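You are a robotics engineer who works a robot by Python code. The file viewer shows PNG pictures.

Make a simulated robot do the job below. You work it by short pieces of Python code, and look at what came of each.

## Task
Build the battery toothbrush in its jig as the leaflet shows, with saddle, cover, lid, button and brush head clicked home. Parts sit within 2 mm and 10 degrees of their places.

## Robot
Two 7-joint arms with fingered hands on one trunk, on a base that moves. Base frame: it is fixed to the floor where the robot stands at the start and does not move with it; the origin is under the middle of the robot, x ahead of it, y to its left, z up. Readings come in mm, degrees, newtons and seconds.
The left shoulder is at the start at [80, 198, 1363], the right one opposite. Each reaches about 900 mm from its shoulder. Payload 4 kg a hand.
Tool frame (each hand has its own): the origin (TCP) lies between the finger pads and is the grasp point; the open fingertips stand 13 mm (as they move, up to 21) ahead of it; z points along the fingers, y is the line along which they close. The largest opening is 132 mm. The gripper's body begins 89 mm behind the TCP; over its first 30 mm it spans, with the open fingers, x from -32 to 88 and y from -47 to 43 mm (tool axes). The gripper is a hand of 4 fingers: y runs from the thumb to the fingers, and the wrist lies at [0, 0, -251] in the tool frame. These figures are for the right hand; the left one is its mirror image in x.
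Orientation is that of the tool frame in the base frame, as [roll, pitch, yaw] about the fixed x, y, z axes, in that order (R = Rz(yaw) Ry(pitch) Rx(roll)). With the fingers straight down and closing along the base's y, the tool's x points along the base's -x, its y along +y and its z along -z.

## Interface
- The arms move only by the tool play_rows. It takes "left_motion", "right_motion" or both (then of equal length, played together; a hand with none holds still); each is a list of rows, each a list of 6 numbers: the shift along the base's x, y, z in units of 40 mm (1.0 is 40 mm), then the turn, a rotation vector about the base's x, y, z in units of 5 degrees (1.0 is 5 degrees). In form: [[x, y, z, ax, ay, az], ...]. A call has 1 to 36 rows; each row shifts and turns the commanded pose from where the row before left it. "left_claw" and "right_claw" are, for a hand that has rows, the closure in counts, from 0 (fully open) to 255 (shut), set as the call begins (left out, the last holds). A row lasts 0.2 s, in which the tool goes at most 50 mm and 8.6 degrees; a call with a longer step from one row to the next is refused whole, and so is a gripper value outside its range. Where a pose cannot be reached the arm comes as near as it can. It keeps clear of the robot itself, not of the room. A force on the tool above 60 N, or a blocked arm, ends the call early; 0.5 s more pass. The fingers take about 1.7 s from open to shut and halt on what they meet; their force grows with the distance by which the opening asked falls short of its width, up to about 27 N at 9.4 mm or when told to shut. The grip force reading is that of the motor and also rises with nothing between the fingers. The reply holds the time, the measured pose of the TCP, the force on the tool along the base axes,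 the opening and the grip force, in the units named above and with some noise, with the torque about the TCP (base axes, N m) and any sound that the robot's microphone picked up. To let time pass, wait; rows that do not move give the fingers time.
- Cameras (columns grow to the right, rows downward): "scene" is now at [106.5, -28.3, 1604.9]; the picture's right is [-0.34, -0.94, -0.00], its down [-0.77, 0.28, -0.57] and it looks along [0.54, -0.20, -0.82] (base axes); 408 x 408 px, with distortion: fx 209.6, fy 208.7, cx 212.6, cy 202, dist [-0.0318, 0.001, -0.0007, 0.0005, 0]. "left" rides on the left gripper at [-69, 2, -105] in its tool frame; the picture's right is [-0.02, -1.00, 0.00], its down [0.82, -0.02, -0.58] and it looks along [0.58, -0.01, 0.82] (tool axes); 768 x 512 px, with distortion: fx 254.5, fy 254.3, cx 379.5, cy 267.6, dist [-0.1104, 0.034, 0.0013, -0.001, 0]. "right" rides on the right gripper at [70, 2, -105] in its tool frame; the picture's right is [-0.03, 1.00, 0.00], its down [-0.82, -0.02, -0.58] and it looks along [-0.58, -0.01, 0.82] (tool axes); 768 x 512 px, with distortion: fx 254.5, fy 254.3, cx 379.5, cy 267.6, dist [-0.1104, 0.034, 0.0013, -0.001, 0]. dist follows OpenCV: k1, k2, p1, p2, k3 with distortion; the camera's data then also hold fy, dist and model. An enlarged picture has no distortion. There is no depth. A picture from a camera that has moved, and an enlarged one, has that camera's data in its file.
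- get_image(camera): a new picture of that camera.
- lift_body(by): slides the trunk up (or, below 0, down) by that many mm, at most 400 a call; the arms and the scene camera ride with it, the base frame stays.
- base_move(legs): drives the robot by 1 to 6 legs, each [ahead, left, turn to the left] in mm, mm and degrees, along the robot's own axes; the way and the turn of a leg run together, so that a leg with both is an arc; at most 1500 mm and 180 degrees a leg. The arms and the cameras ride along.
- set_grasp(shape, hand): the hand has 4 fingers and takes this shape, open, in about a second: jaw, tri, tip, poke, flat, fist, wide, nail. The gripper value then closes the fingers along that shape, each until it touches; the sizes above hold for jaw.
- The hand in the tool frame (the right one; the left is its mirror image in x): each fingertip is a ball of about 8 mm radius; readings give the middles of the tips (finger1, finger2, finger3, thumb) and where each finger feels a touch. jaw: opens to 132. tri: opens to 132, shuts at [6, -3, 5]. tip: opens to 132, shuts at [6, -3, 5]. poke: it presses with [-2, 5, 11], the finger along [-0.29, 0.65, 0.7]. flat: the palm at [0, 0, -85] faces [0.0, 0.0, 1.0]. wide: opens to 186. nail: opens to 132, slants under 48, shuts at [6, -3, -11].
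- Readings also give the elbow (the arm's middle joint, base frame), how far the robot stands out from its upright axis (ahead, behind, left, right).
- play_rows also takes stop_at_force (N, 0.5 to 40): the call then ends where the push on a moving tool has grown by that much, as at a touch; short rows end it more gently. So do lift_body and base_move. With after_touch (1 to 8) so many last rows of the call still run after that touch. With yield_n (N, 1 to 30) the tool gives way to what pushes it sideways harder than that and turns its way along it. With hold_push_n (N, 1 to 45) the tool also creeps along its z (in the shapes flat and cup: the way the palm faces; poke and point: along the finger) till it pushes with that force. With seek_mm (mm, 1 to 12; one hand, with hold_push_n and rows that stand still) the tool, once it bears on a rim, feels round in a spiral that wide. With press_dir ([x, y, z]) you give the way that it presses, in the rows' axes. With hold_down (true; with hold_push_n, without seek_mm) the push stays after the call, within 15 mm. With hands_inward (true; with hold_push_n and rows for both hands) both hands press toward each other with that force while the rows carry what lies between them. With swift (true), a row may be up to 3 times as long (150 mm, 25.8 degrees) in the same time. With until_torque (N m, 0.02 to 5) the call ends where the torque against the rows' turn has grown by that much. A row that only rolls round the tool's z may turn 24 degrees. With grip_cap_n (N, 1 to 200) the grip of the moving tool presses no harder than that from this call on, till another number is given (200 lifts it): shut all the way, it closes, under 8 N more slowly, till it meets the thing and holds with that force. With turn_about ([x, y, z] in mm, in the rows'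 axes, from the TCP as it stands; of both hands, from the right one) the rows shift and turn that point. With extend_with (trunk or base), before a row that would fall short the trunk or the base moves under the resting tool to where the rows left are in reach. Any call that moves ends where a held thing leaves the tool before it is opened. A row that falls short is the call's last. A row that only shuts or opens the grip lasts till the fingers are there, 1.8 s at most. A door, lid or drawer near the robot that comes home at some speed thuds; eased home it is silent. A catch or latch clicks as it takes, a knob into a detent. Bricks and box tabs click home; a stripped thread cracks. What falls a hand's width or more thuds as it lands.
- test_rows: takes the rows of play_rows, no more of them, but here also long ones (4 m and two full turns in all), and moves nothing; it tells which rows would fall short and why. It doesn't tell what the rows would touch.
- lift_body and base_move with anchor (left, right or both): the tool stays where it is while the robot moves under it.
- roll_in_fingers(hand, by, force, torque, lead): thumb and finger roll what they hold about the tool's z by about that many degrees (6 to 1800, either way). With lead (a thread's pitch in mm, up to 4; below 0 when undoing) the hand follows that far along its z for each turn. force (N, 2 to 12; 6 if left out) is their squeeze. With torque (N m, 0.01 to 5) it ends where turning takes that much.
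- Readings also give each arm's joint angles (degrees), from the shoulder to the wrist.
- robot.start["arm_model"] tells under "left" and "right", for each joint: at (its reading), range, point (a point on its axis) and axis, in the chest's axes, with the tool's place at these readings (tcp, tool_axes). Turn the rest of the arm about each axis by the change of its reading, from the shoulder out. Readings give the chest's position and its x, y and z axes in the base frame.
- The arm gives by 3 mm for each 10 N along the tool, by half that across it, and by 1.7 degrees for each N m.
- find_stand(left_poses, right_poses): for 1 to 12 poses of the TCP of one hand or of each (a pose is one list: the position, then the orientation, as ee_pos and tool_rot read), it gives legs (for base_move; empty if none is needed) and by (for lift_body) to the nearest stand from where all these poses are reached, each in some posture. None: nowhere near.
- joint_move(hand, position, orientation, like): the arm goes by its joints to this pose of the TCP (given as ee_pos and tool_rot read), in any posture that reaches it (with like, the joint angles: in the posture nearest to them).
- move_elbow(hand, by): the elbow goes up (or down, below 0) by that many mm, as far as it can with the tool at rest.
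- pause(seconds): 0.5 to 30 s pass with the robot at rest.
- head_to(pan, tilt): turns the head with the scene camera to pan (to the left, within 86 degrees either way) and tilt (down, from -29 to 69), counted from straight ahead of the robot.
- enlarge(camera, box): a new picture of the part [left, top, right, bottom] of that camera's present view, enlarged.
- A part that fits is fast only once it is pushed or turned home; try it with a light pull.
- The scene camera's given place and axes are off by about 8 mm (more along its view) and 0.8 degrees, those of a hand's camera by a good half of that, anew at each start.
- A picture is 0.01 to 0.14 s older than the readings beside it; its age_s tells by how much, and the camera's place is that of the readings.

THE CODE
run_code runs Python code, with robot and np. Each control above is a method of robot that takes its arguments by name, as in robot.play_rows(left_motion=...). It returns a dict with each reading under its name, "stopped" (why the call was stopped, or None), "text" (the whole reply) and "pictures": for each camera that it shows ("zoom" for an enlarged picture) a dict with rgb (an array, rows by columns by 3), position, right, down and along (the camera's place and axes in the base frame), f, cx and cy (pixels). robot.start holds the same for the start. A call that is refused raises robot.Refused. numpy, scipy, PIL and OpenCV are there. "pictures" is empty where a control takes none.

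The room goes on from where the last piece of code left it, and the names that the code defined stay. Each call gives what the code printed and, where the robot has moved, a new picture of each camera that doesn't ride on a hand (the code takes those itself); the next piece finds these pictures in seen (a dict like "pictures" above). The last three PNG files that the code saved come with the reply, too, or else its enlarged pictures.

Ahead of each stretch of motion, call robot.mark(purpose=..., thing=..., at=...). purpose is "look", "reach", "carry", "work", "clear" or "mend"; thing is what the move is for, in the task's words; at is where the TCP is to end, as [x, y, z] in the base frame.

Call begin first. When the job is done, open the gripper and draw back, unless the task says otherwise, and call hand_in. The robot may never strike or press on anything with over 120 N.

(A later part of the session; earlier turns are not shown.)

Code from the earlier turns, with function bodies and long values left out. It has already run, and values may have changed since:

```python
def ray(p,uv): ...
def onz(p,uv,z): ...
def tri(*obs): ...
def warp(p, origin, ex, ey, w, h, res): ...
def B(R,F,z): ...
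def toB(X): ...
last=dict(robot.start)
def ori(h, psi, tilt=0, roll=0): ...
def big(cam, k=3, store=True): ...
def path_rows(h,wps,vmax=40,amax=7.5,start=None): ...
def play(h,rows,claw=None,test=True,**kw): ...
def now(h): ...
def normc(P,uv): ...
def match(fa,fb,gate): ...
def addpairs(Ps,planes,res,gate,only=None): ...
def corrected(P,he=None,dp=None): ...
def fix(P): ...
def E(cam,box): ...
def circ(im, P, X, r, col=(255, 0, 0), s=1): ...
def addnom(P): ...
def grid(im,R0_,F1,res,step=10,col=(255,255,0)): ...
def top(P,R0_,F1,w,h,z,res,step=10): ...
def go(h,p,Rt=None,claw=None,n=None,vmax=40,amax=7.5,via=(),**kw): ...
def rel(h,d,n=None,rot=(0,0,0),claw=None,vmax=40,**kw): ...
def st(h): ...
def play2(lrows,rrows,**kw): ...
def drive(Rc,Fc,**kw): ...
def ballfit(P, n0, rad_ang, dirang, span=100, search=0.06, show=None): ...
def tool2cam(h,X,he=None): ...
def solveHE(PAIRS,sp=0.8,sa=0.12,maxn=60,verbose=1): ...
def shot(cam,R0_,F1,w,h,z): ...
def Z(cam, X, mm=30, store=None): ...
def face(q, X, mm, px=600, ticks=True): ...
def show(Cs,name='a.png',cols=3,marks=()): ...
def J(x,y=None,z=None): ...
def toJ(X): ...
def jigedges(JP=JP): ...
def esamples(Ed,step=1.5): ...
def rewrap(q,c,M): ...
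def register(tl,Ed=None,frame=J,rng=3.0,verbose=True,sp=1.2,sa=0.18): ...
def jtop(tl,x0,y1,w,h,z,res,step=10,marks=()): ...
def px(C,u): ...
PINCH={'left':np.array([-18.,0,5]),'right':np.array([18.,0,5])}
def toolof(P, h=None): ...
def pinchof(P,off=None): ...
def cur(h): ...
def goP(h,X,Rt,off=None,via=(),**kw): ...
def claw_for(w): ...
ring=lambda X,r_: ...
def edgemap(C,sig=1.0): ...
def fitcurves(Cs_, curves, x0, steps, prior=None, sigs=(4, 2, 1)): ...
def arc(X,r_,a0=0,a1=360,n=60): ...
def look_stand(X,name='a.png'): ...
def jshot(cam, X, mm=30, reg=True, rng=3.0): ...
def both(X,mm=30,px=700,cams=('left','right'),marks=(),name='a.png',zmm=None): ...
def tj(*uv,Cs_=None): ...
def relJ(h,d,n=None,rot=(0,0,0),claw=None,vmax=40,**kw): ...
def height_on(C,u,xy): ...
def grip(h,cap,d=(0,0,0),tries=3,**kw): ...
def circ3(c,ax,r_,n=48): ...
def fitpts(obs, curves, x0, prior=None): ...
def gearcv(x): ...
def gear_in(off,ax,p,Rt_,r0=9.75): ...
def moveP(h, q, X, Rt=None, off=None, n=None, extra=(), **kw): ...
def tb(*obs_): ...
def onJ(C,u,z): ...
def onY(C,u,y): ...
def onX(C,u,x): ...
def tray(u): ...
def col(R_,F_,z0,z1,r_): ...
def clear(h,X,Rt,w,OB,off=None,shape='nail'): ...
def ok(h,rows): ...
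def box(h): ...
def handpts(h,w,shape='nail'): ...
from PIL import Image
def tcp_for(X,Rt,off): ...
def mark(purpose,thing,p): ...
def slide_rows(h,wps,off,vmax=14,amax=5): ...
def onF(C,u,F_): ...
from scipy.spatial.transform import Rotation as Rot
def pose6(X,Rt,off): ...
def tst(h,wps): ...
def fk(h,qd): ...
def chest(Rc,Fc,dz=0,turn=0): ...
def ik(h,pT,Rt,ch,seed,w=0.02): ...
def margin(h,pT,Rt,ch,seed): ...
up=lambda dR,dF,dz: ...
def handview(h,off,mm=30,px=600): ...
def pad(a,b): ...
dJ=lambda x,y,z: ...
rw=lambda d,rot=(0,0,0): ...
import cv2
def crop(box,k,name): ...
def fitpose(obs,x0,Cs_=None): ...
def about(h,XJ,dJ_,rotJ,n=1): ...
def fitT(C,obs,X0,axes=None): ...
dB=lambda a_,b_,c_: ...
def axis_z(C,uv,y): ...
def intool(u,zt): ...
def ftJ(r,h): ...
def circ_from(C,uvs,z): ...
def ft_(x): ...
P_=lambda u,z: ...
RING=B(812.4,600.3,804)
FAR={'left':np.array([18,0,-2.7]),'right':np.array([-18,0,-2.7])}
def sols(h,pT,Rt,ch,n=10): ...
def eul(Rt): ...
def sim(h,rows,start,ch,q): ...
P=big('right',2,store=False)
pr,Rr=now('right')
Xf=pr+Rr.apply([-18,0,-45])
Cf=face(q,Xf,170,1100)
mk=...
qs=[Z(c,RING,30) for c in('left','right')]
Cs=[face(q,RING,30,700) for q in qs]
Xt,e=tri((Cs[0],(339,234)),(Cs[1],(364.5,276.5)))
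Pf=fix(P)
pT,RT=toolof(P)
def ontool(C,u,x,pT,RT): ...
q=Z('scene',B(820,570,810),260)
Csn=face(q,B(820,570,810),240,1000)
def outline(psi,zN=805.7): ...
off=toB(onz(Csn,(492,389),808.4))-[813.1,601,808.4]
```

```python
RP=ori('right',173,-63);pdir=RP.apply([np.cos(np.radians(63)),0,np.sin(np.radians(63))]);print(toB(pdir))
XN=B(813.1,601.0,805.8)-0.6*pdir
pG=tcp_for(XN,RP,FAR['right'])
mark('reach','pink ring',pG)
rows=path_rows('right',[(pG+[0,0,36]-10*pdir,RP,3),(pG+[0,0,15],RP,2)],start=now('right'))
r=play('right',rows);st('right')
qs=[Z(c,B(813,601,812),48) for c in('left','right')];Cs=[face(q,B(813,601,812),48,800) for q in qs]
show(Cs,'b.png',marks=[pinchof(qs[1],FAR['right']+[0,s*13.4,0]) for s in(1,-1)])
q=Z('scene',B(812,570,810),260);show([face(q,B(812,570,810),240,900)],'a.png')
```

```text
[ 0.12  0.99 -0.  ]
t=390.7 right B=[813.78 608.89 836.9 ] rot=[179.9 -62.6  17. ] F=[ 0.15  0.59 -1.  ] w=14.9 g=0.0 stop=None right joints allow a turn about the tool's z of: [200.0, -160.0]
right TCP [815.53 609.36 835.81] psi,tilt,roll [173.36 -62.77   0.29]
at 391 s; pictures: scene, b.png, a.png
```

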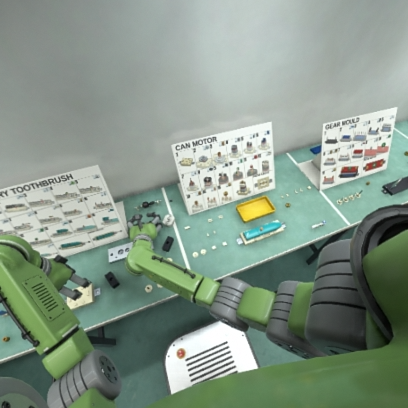

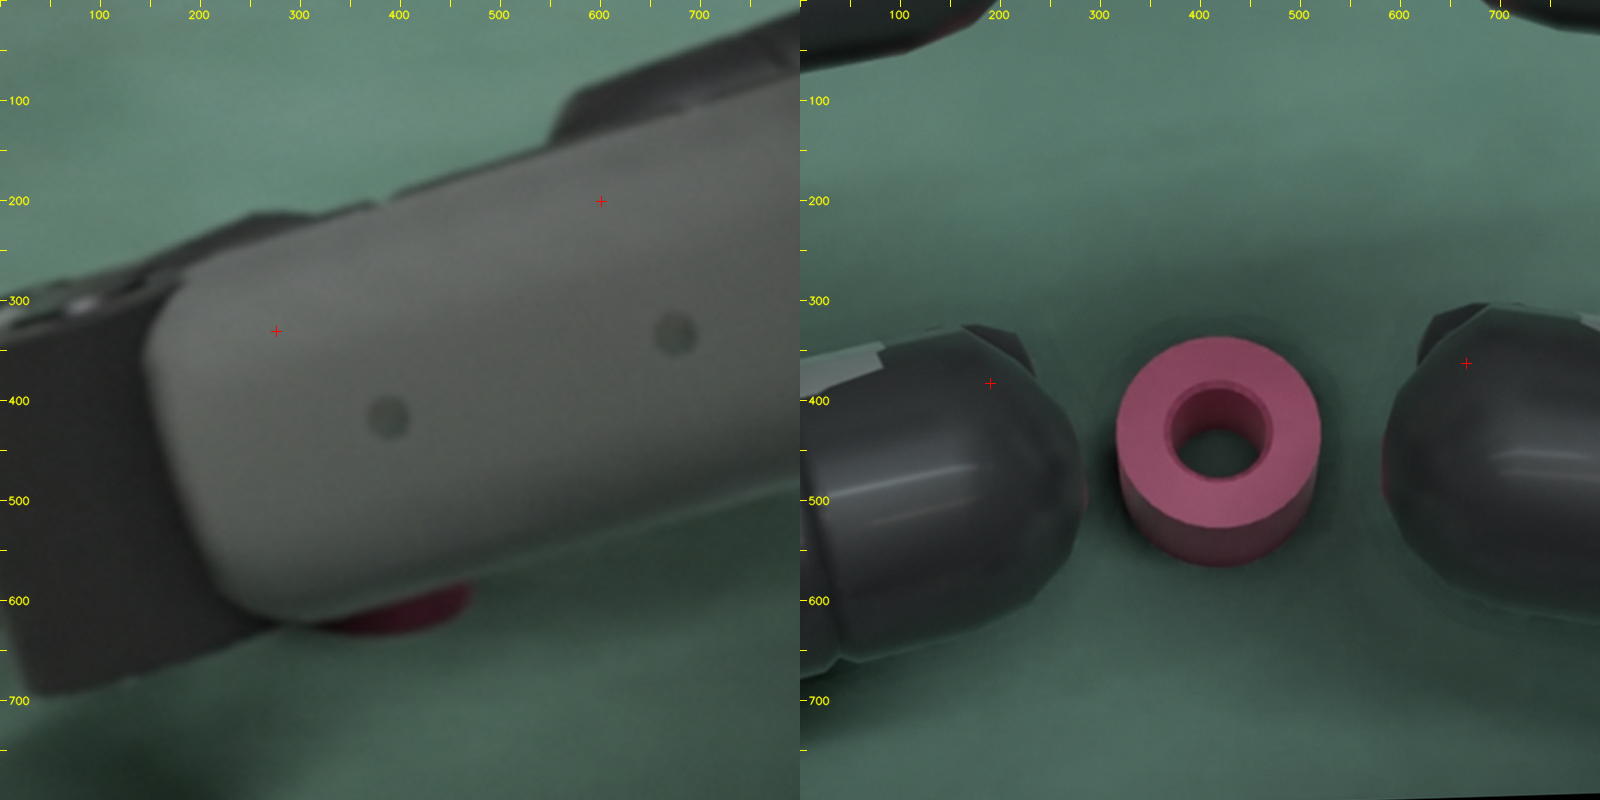

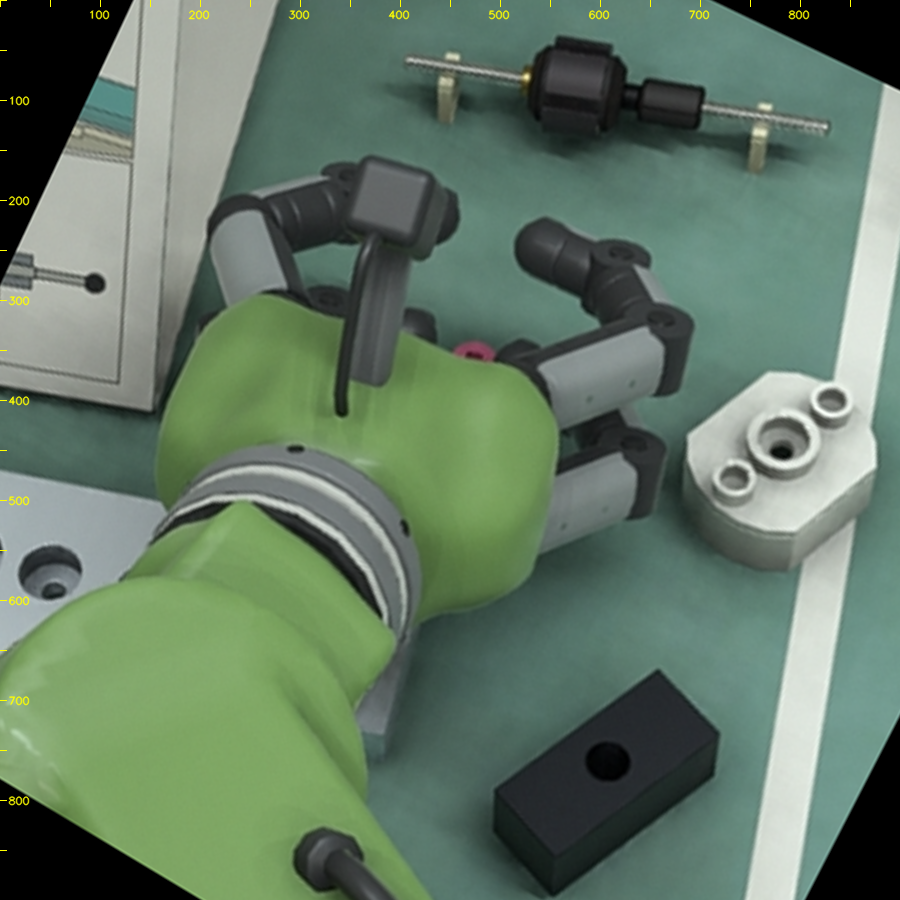

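```python
C=Cs[1];pT,RT=toolof(qs[1])
Xr=onz(C,(419,432),808.4);print('ring',toB(Xr),'dia',np.linalg.norm(onz(C,(317,436),808.4)-onz(C,(521,428),808.4)))
print('ring in tool',RT.inv().apply(Xr-pT),'pinch',toB(pT+RT.apply(FAR['right'])))
bl=ontool(C,(286,490),-18,pT,RT);br=ontool(C,(582,462),-18,pT,RT);print(bl,br,(bl+br)/2,last['right_fingertips'])
for u in((235,372),(218,334),(617,362),(633,318)):print(u,ontool(C,u,-18,pT,RT).round(1),ontool(C,u,-14,pT,RT).round(1))
print(toB(pT),toB(now('right')[0]))
q=Z('left',B(800,510,835),230);show([face(q,B(800,510,835),230,1000)],'a.png')
```

```text
ring [814.06 600.1  808.4 ] dia 12.51336563569169
ring in tool [-28.66  -0.41   4.21] pinch [814.29 598.8  821.04]
[-18.    -8.05 -11.8 ] [-18.     7.89 -10.61] [-18.    -0.08 -11.2 ] [[18.3, 16.1, -10.9], [-18.4, 16.0, -10.9], [-18.0, -16.2, -10.8], [18.7, -16.2, -11.1]]
(235, 372) [-18.  -10.9  -1.9] [-14.  -10.6  -6.6]
(218, 334) [-18.  -11.9   1.5] [-14.  -11.5  -3.3]
(617, 362) [-18.   10.6  -2.5] [-14.   10.   -7.1]
(633, 318) [-18.   12.    1.4] [-14.   11.3  -3.5]
[815.53 609.36 835.81] [815.53 609.36 835.81]
at 391 s; pictures: a.png
```

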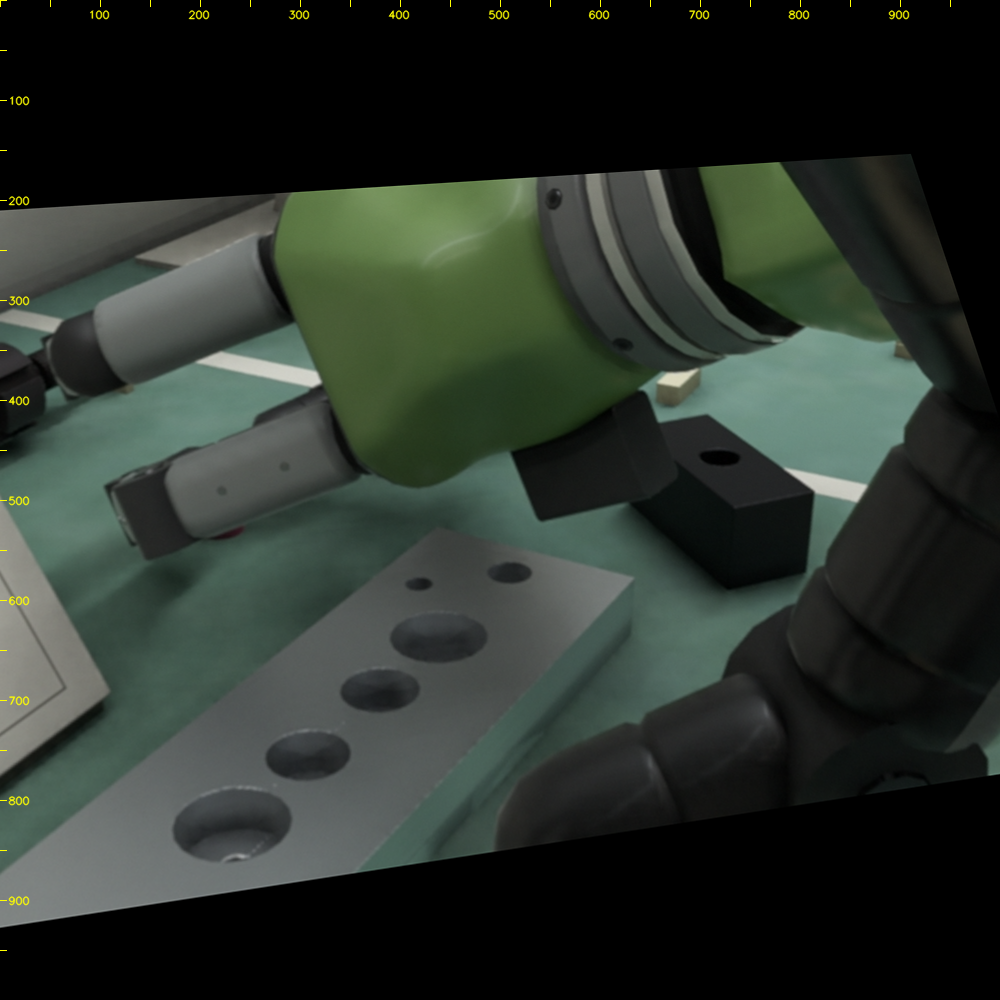

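```python
Cl=face(q,B(800,510,835),230,1000)
def ontoolY(C,u,y,pT,RT):
    o,v=ray(C,u);o=RT.inv().apply(o-pT);v=RT.inv().apply(v);return o+v*(y-o[1])/v[1]
for u in((541,520),(512,452),(643,499),(676,488),(420,486)):
    for y in(-35,-15,0,15):
        a=ontoolY(Cl,u,y,pT,RT);print(u,a.round(0),toB(pT+RT.apply(a)).round(0))
print([toB(onz(Cl,u,816)).round(0) for u in((440,529),(634,578))])
```

```text
(541, 520) [ -46.  -35. -126.] [765. 482. 853.]
(541, 520) [ -51.  -15. -108.] [786. 492. 840.]
(541, 520) [-55.   0. -95.] [802. 500. 831.]
(541, 520) [-58.  15. -82.] [818. 508. 822.]
(512, 452) [ -31.  -35. -125.] [766. 489. 866.]
(512, 452) [ -35.  -15. -108.] [787. 500. 854.]
(512, 452) [-37.   0. -95.] [803. 509. 846.]
(512, 452) [-40.  15. -82.] [819. 517. 838.]
(643, 499) [ -46.  -35. -151.] [762. 459. 864.]
(643, 499) [ -51.  -15. -136.] [783. 468. 852.]
(643, 499) [ -55.    0. -125.] [799. 474. 844.]
(643, 499) [ -59.   15. -113.] [815. 481. 835.]
(676, 488) [ -46.  -35. -159.] [761. 452. 868.]
(676, 488) [ -51.  -15. -145.] [782. 460. 857.]
(676, 488) [ -54.    0. -134.] [798. 466. 849.]
(676, 488) [ -58.   15. -123.] [814. 472. 841.]
(420, 486) [-33. -35. -98.] [768. 512. 852.]
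(420, 486) [-37. -15. -78.] [790. 525. 839.]
(420, 486) [-39.   0. -64.] [807. 535. 830.]
(420, 486) [-42.  15. -49.] [823. 545. 820.]
[array([812., 533., 816.]), array([812., 481., 816.])]
at 391 s; pictures: none, as the robot has not moved
```

```python
RP=ori('right',173,-61)
XN=np.array([Xr[0],Xr[1],805.7])-0.6*pdir
pG=tcp_for(XN,RP,FAR['right'])
mark('reach','pink ring',pG)
rows=path_rows('right',[(pG+[0,0,8],RP,2),(pG,RP,3)],start=(pT,RT))
r=play('right',rows,stop_at_force=2.5);st('right');print(r['right_ft_torque'])
q=Z('right',B(814,600,808),36);C=face(q,B(814,600,808),36,800);pT,RT=toolof(q);print('pinch',toB(pT+RT.apply(FAR['right'])))
q2=Z('left',B(800,530,820),170)
show([C,face(q2,B(800,530,820),170,800)],'a.png')
```

```text
t=392.2 right B=[813.95 612.75 821.8 ] rot=[-179.8  -61.3   16.8] F=[ 0.08 -0.8   0.2 ] w=14.9 g=0.0 stop=None right joints allow a turn about the tool's z of: [200.0, -160.0]
right TCP [814.24 610.47 821.23] psi,tilt,roll [172.82 -61.35  -0.33]
[-0.01, 0.0, -0.01]
pinch [812.88 599.56 806.73]
at 392 s; pictures: scene, a.png
```

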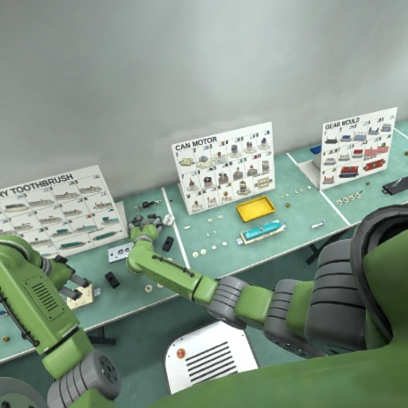

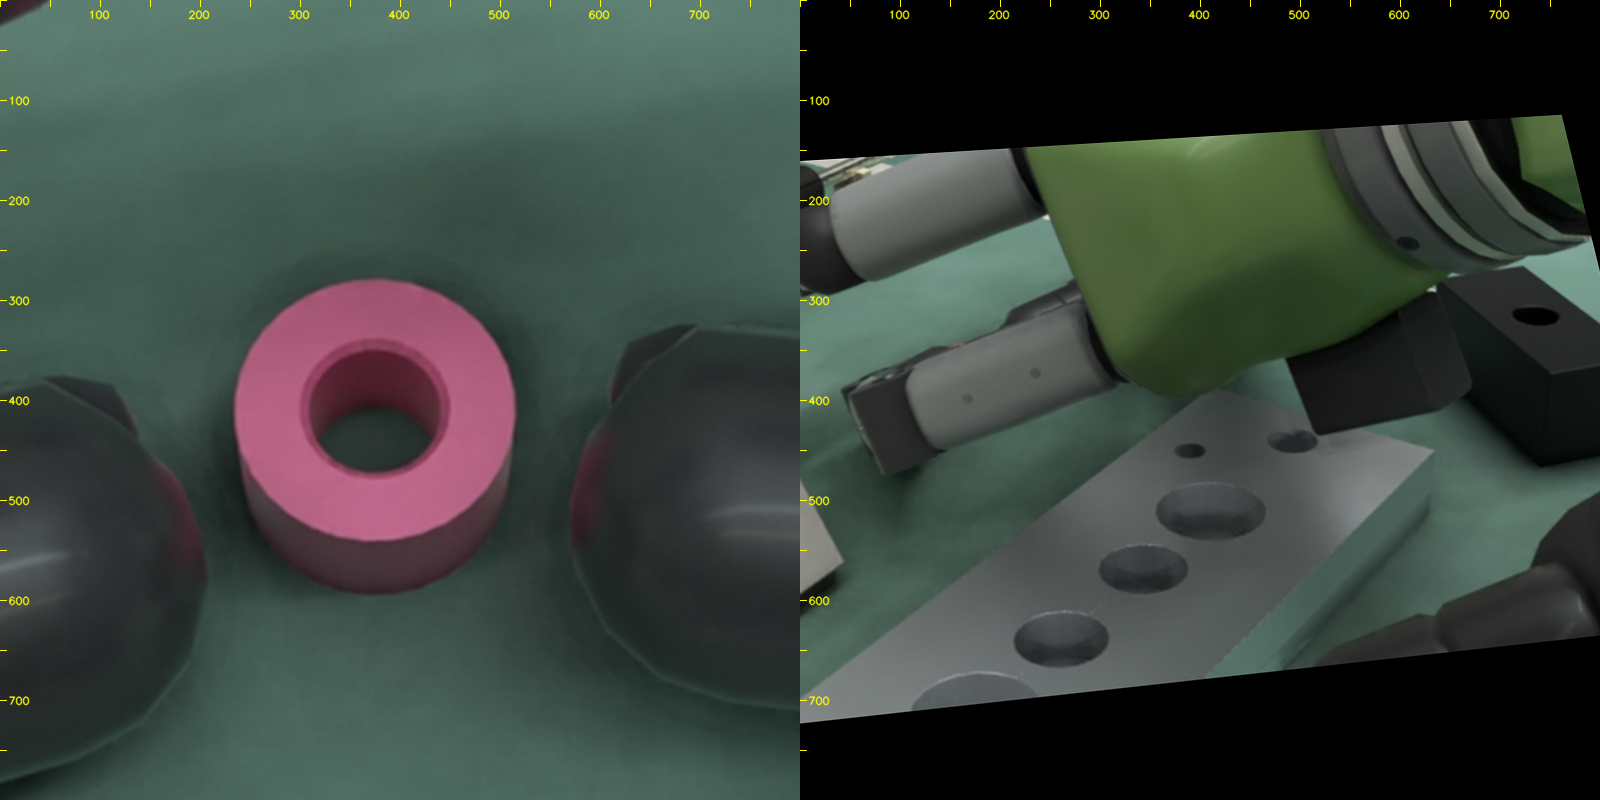

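```python
def nowavg(h,n=8):
    a=[now(h) for k in range(n)];return np.mean([x[0] for x in a],0),Rot.concatenate([x[1] for x in a]).mean(),np.std([x[0] for x in a],0)
pa,Ra,sd=nowavg('right');print(toB(pa+Ra.apply(FAR['right'])),sd)
th=np.radians(61.3);uT=np.array([np.sin(th),0,-np.cos(th)]);pTl=np.array([np.cos(th),0,np.sin(th)])
for z in(807.9,808.4,808.9,809.4):
    Xr=onz(C,(375,409),z);a=RT.inv().apply(Xr-pT)-FAR['right']
    print(z,'dia',round(np.linalg.norm(onz(C,(234.5,409),z)-onz(C,(515.5,409),z)),2),'top above nails',round(a@uT,2),'ahead',round(a@pTl,2),'y',round(a[1],2),toB(Xr))
bl=ontool(C,(208,570),-18,pT,RT);br=ontool(C,(571,520),-18,pT,RT);print(bl,br,(bl+br)/2)
```

```text
[812.88 599.56 806.73] [0. 0. 0.]
807.9 dia 12.64 top above nails 1.17 ahead 0.26 y -0.08 [812.83 599.82 807.9 ]
808.4 dia 12.59 top above nails 1.67 ahead 0.06 y -0.09 [812.8  599.63 808.4 ]
808.9 dia 12.54 top above nails 2.17 ahead -0.13 y -0.1 [812.76 599.44 808.9 ]
809.4 dia 12.49 top above nails 2.67 ahead -0.32 y -0.12 [812.73 599.25 809.4 ]
[-18.    -7.95 -11.43] [-18.    7.9 -10.2] [-18.    -0.03 -10.81]
at 392 s; pictures: none, as the robot has not moved
```

```python
mark('reach','pink ring',pG)
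r=play('right',[rw(np.array([0,0,-1.3])/2-0.2*pdir)]*2,stop_at_force=2)
r=grip('right',5)
q=Z('right',B(814,600,808),36);C=face(q,B(814,600,808),36,800);pT,RT=toolof(q);print('pinch',toB(pT+RT.apply(FAR['right'])))
show([C],'a.png')
```

```text
t=392.9 right B=[813.22 611.32 819.5 ] rot=[-179.8  -61.3   16.7] F=[ 0.21  0.23 -0.1 ] w=14.9 g=0.1 stop=None right joints allow a turn about the tool's z of: [200.0, -160.0]
t=394.2 right B=[813.08 611.27 819.8 ] rot=[-179.8  -61.3   16.8] F=[-0.57  0.69 -0.4 ] w=0.7 g=5.0 stop=None right joints allow a turn about the tool's z of: [200.0, -160.0]
[[17.6, 4.9, -10.7], [-18.4, 11.3, -10.4], [-18.8, -10.6, -10.0], [19.2, -7.1, -10.7]] [None, [-14.6, 5.9, -2.0], [-14.2, -6.4, -3.3], None]
pinch [812.52 597.58 804.46]
at 394 s; pictures: scene, a.png
```

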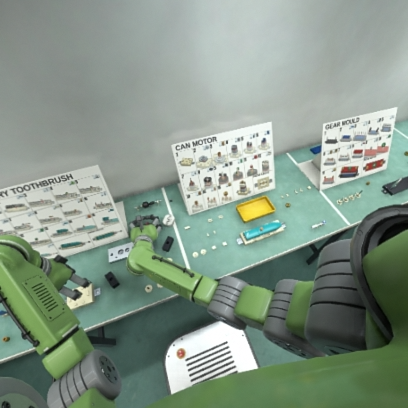

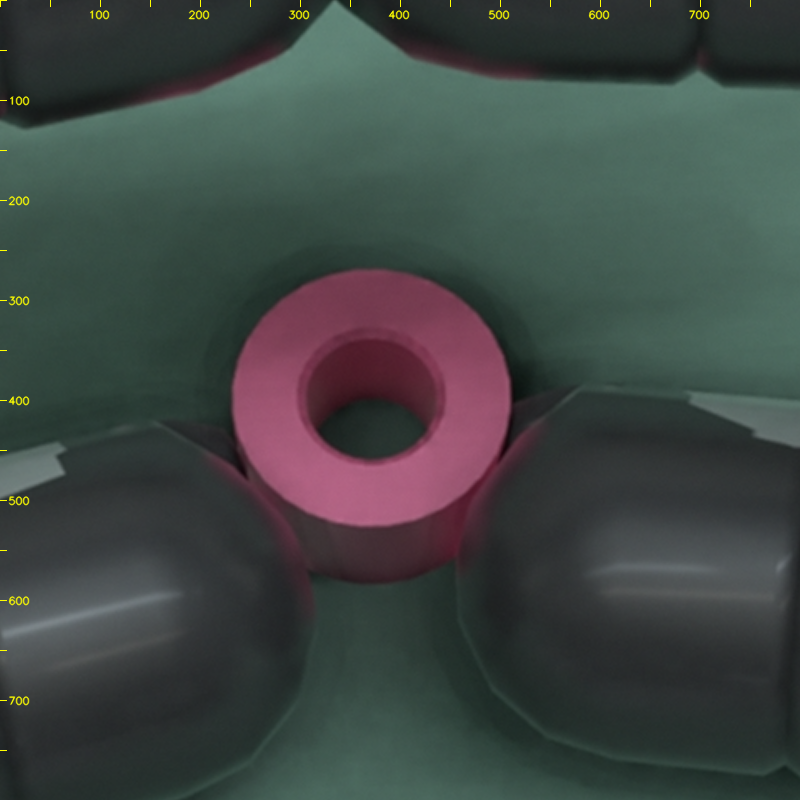

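```python
Xr=onz(C,(372,397),808.4);a=RT.inv().apply(Xr-pT)-FAR['right'];print('dia',np.linalg.norm(onz(C,(232.5,397),808.4)-onz(C,(511.5,397),808.4)),'top above',a@uT,'ahead',a@pTl,'y',a[1])
def toolview(h,off,mm=26,px=700):
    p,Rr=now(h);q=Z(h,p+Rr.apply(off),mm);pT,RT=toolof(q);qf=fix(q)
    X=pT+RT.apply(off);v=X-qf['position'];d=np.linalg.norm(v);v/=d
    rt=RT.apply([0,1 if h=='right' else -1,0]);rt=rt-v*(rt@v);rt/=np.linalg.norm(rt);dn=np.cross(v,rt);res=mm/px
    im,m=warp(qf,X-rt*mm/2-dn*mm/2,rt,dn,mm+1e-6,mm+1e-6,res)
    Ri=RT.inv()
    return dict(position=Ri.apply(qf['position']-pT),right=Ri.apply(rt),down=Ri.apply(dn),along=Ri.apply(v),f=d/res,cx=px/2-.5,cy=px/2-.5,rgb=im,fixed=True,cam=h)
V0=toolview('right',FAR['right'])
mark('carry','pink ring',J(200,0,25))
r=play('right',[rw([0,0,6]),rw([0,0,10]),rw([0,0,16])])
V1=toolview('right',FAR['right']);show([V0,V1],'a.png');print(r['right_fingertips'],r['right_touch'])
```

```text
dia 12.518602940416336 top above 3.936034266983149 ahead 2.6505015254021376 y -0.06092427851307677
t=395.3 right B=[814.19 609.58 850.8 ] rot=[-179.8  -61.3   16.8] F=[0.57 0.3  0.2 ] w=0.3 g=4.9 stop=None right joints allow a turn about the tool's z of: [210.0, -160.0]
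[[17.6, 4.9, -10.7], [-18.4, 11.3, -10.4], [-18.8, -10.6, -10.0], [19.2, -7.1, -10.7]] [None, [-13.8, 6.0, -1.4], [-12.9, -5.8, -1.8], None]
at 395 s; pictures: scene, a.png
```

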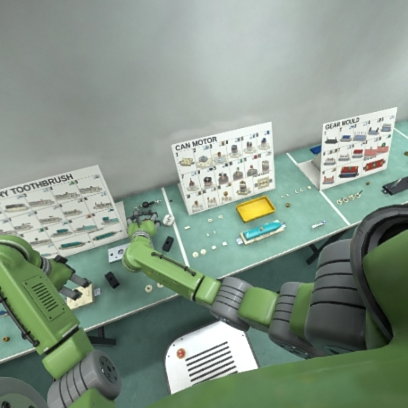

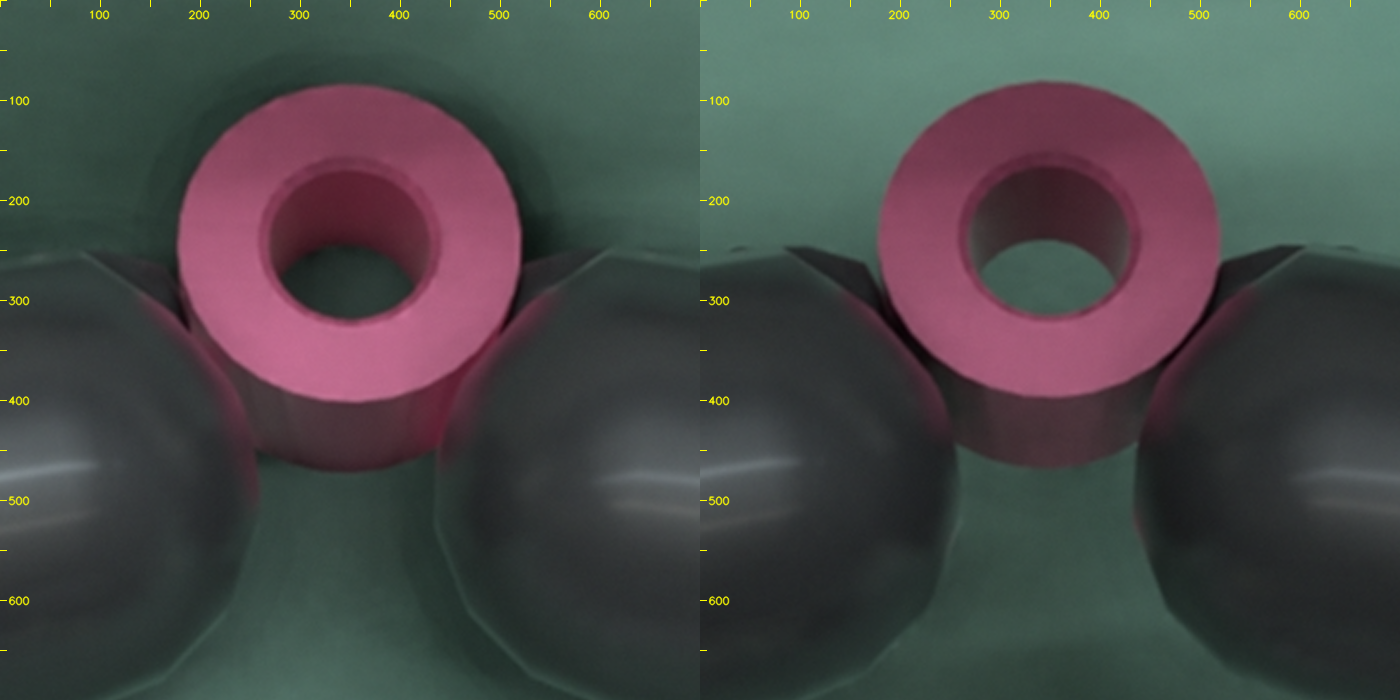

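```python
th=np.radians(61.3);uT=np.array([np.sin(th),0,-np.cos(th)]);pTl=np.array([np.cos(th),0,np.sin(th)])
RTOP=FAR['right']+3.9*uT+2.65*pTl      # middle of the ring's rear face, tool frame
RLEAD=RTOP-7.9*uT
RQ=ori('right',90.8,26)
print('axis in J',toJ(J(0,0,0)+RQ.apply(uT)),'idle nail vs ring',toJ(J(0,0,0)+RQ.apply(PINCH['right']-RLEAD)),'ball',toJ(J(0,0,0)+RQ.apply(np.array([-18,11,-10.4])-RLEAD)))
DR=1170-886.4
pr,Rr=now('right');pl,Rl=now('left')
pE=tcp_for(J(205,0,64),RQ,RLEAD)-dB(DR,0,0)
from scipy.spatial.transform import Slerp
S=Slerp([0,1],Rot.concatenate([Rr,RQ]));print((RQ*Rr.inv()).magnitude()*57.3)
rrows=path_rows('right',[(B(835,565,880),S(.10),3),(B(920,490,900),S(.40),5),(pE,RQ,10)],start=(pr,Rr))
RL=ori('left',-45,10);cam=B(1340-152,404-152,940);pL=cam-RL.apply([-69,2,-105])-dB(DR,0,0);print(toB(pL),toB(pE))
lrows=[[0.]*6]*5+path_rows('left',[(B(800,395,890),ori('left',-47,8),7),(pL,RL,6)],start=(pl,Rl))
ch=chest(886,6,-48)
sim('right',rrows,(pr,Rr),ch,last['right_joint angles'])
sim('left',lrows,(pl,Rl),ch,last['left_joint angles'])
a,b=pad(lrows,rrows);print(robot.test_rows(left_motion=a,right_motion=b)['text'])
```

```text
axis in J [ 1.   -0.    0.05] idle nail vs ring [ 36.23  -0.   -12.95] ball [  7.25 -11.     9.76]
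113.92561827876744
[963.93 314.36 848.58] [1097.54  405.13  869.82]
0 [-44, -2, 31, 62, 109, 69, -40] 0.0 tcp [822. 594. 861.] el [1008.  161. 1019.] wr [796. 381. 989.]
1 [-45, -5, 34, 65, 111, 75, -42] 0.0 tcp [828. 580. 870.] el [1013.  154. 1020.] wr [ 796.  371. 1005.]
2 [-45, -8, 37, 69, 112, 80, -45] 0.0 tcp [835. 565. 880.] el [1019.  147. 1021.] wr [ 802.  365. 1028.]
3 [-44, -12, 40, 73, 115, 86, -46] 0.0 tcp [852. 550. 884.] el [1030.  139. 1021.] wr [ 817.  359. 1044.]
4 [-42, -15, 43, 76, 117, 92, -48] 0.0 tcp [869. 535. 888.] el [1038.  134. 1023.] wr [ 834.  360. 1062.]
5 [-40, -18, 46, 80, 119, 97, -49] 0.0 tcp [886. 520. 892.] el [1045.  129. 1025.] wr [ 851.  360. 1086.]
6 [-37, -21, 49, 83, 122, 103, -51] 0.0 tcp [903. 505. 896.] el [1052.  124. 1028.] wr [ 873.  362. 1104.]
7 [-34, -25, 51, 86, 124, 108, -52] 0.0 tcp [920. 490. 900.] el [1063.  113. 1029.] wr [ 897.  359. 1110.]
8 [-29, -26, 52, 88, 128, 112, -53] 0.0 tcp [938. 482. 897.] el [1067.  112. 1030.] wr [ 925.  369. 1122.]
9 [-25, -27, 53, 89, 131, 115, -54] 0.0 tcp [956. 473. 894.] el [1070.  111. 1032.] wr [ 947.  375. 1128.]
10 [-19, -29, 54, 90, 135, 119, -55] 0.0 tcp [973. 465. 891.] el [1075.  105. 1032.] wr [ 980.  381. 1129.]
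11 [-14, -30, 55, 90, 138, 122, -57] 0.0 tcp [991. 456. 888.] el [1078.  103. 1034.] wr [1007.  386. 1131.]
12 [-8, -30, 56, 89, 141, 126, -59] 0.0 tcp [1009.  448.  885.] el [1080.  106. 1036.] wr [1039.  395. 1133.]
13 [-2, -31, 57, 87, 143, 131, -61] 0.0 tcp [1027.  439.  882.] el [1082.  103. 1037.] wr [1072.  398. 1124.]
14 [4, -31, 58, 85, 145, 135, -64] 0.0 tcp [1044.  431.  879.] el [1084.  106. 1039.] wr [1105.  401. 1121.]
15 [10, -30, 59, 81, 146, 140, -67] 0.0 tcp [1062.  422.  876.] el [1088.  112. 1041.] wr [1140.  407. 1113.]
16 [16, -30, 61, 77, 146, 145, -71] 0.0 tcp [1080.  414.  873.] el [1092.  116. 1045.] wr [1175.  406. 1106.]
17 [21, -29, 63, 71, 145, 150, -75] 0.0 tcp [1098.  405.  870.] el [1098.  123. 1050.] wr [1207.  407. 1095.]
0 [22, -28, 62, 82, 120, 153, -44] 0.0 tcp [578. 408. 902.] el [ 671.  126. 1049.] wr [ 562.  394. 1150.]
1 [22, -28, 62, 82, 121, 153, -44] 0.0 tcp [578. 408. 902.] el [ 671.  126. 1049.] wr [ 562.  394. 1150.]
2 [22, -28, 62, 82, 121, 153, -44] 0.0 tcp [578. 408. 902.] el [ 671.  126. 1049.] wr [ 562.  394. 1150.]
3 [22, -28, 62, 82, 121, 153, -44] 0.0 tcp [578. 408. 902.] el [ 671.  126. 1049.] wr [ 562.  394. 1150.]
4 [22, -28, 62, 82, 121, 153, -44] 0.0 tcp [578. 408. 902.] el [ 671.  126. 1049.] wr [ 562.  394. 1150.]
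5 [17, -30, 60, 86, 121, 153, -38] 0.0 tcp [610. 406. 900.] el [ 678.  114. 1043.] wr [ 594.  391. 1145.]
6 [12, -31, 58, 90, 121, 153, -33] 0.0 tcp [642. 404. 898.] el [ 683.  105. 1039.] wr [ 623.  387. 1146.]
7 [7, -31, 55, 94, 122, 153, -26] 0.0 tcp [673. 402. 897.] el [ 686.   99. 1033.] wr [ 651.  383. 1145.]
8 [1, -30, 52, 97, 122, 152, -20] 0.0 tcp [705. 401. 895.] el [ 687.   96. 1028.] wr [ 682.  380. 1145.]
9 [-5, -29, 49, 99, 122, 151, -13] 0.0 tcp [737. 399. 893.] el [ 688.   94. 1023.] wr [ 713.  377. 1140.]
10 [-11, -27, 47, 100, 123, 150, -6] 0.0 tcp [768. 397. 892.] el [ 690.   99. 1021.] wr [ 744.  376. 1143.]
11 [-17, -25, 44, 101, 123, 149, 1] 0.0 tcp [800. 395. 890.] el [ 693.  101. 1017.] wr [ 775.  371. 1139.]
12 [-23, -24, 41, 103, 125, 147, 8] 0.0 tcp [827. 382. 883.] el [ 693.   98. 1012.] wr [ 804.  358. 1134.]
13 [-28, -23, 37, 105, 126, 144, 16] 0.0 tcp [855. 368. 876.] el [ 692.   93. 1007.] wr [ 826.  344. 1124.]
14 [-34, -22, 34, 106, 127, 141, 24] 0.0 tcp [882. 355. 869.] el [ 692.   90. 1003.] wr [ 852.  327. 1115.]
15 [-40, -20, 32, 106, 128, 139, 32] 0.0 tcp [909. 341. 862.] el [ 696.   94. 1001.] wr [ 880.  313. 1113.]
16 [-46, -18, 29, 105, 129, 136, 39] 0.0 tcp [937. 328. 855.] el [699.  95. 998.] wr [ 907.  296. 1100.]
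17 [-51, -15, 27, 104, 129, 134, 46] 0.0 tcp [964. 314. 849.] el [708. 101. 997.] wr [ 934.  283. 1099.]
every row is in reach
left fingertips at the last pose, as now bent (base frame): [[649.0, -773.0, 857.0], [682.0, -786.0, 863.0], [701.0, -736.0, 863.0], [667.0, -723.0, 857.0]]
right fingertips at the last pose, as now bent (base frame): [[819.0, -860.0, 871.0], [800.0, -832.0, 886.0], [820.0, -823.0, 886.0], [830.0, -856.0, 871.0]]
at 395 s; pictures: scene
```

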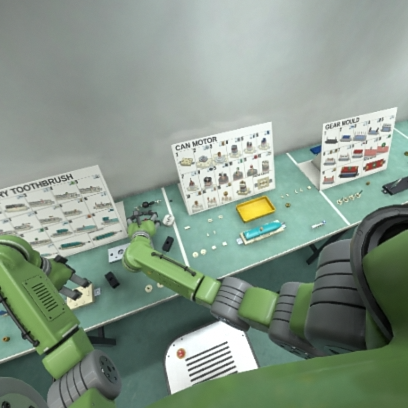

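```python
mark('carry','pink ring',tcp_for(J(205,0,64),RQ,RLEAD))
r=play2(a,b)
V2=toolview('right',FAR['right']);print(r['right_fingertips'],r['right_touch'])
if r['right_touch'][1] and r['right_touch'][2] and not r['stopped']:
    r=drive(1170,0)
V3=toolview('right',FAR['right']);show([V2,V3],'a.png');st('left');st('right');print(r['right_fingertips'],r['right_touch'])
```

```text
t=400.0 left B=[964.89 313.04 848.9 ] rot=[-180.    -9.8  -21.2] F=[ 0.97  0.22 -0.2 ] w=37.3 g=0.1 stop=None left joints allow a turn about the tool's z of: [230.0, -130.0] | right joints allow a turn about the tool's z of: [250.0, -100.0] | heard: thud
t=400.0 right B=[1097.06  405.13  868.1 ] rot=[-180.    26.1  -65.4] F=[0.23 0.77 1.2 ] w=0.0 g=5.0 stop=None left joints allow a turn about the tool's z of: [230.0, -130.0] | right joints allow a turn about the tool's z of: [250.0, -100.0] | heard: thud
Traceback (most recent call last):
  File "code278", line 3, in <module>
    V2=toolview('right',FAR['right']);print(r['right_fingertips'],r['right_touch'])
                                                                  ~^^^^^^^^^^^^^^^
KeyError: 'right_touch'
at 400 s; pictures: scene, 2115_zoom.png
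```

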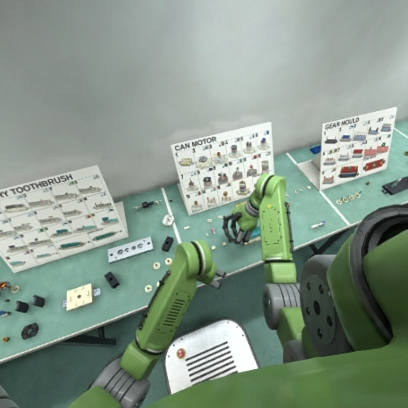

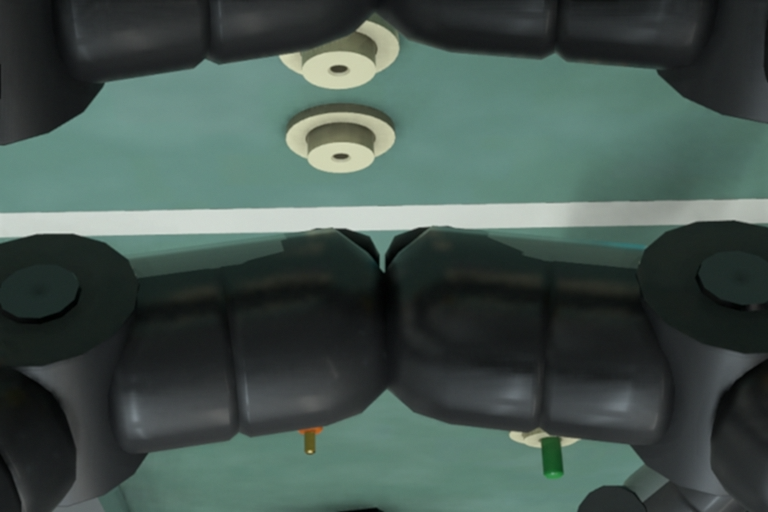

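```python
P=big('scene',4,store=False);im=P['rgb'];Image.fromarray(im).save('a.png')
hsv=cv2.cvtColor(im,cv2.COLOR_RGB2HSV);m=((hsv[...,0]>155)&(hsv[...,0]<175)&(hsv[...,1]>80)&(hsv[...,2]>60)).astype(np.uint8)
n,lab,stt,cen=cv2.connectedComponentsWithStats(m)
for k in range(1,n):
    if stt[k,4]>8: print(cen[k].round(0),stt[k,4],toB(onz(fix(P),cen[k],806)).round(0))
PR=big('right',2,store=False);Image.fromarray(PR['rgb']).save('b.png')
PL=big('left',2,store=False);Image.fromarray(PL['rgb']).save('c.png')
```

```text
[913. 993.] 98 [1056.  483.  806.]
[ 380. 1050.] 11 [550. 602. 806.]
[ 150. 1089.] 97 [348. 635. 806.]
[ 138. 1130.] 12 [342. 596. 806.]
at 400 s; pictures: a.png, b.png, c.png
```

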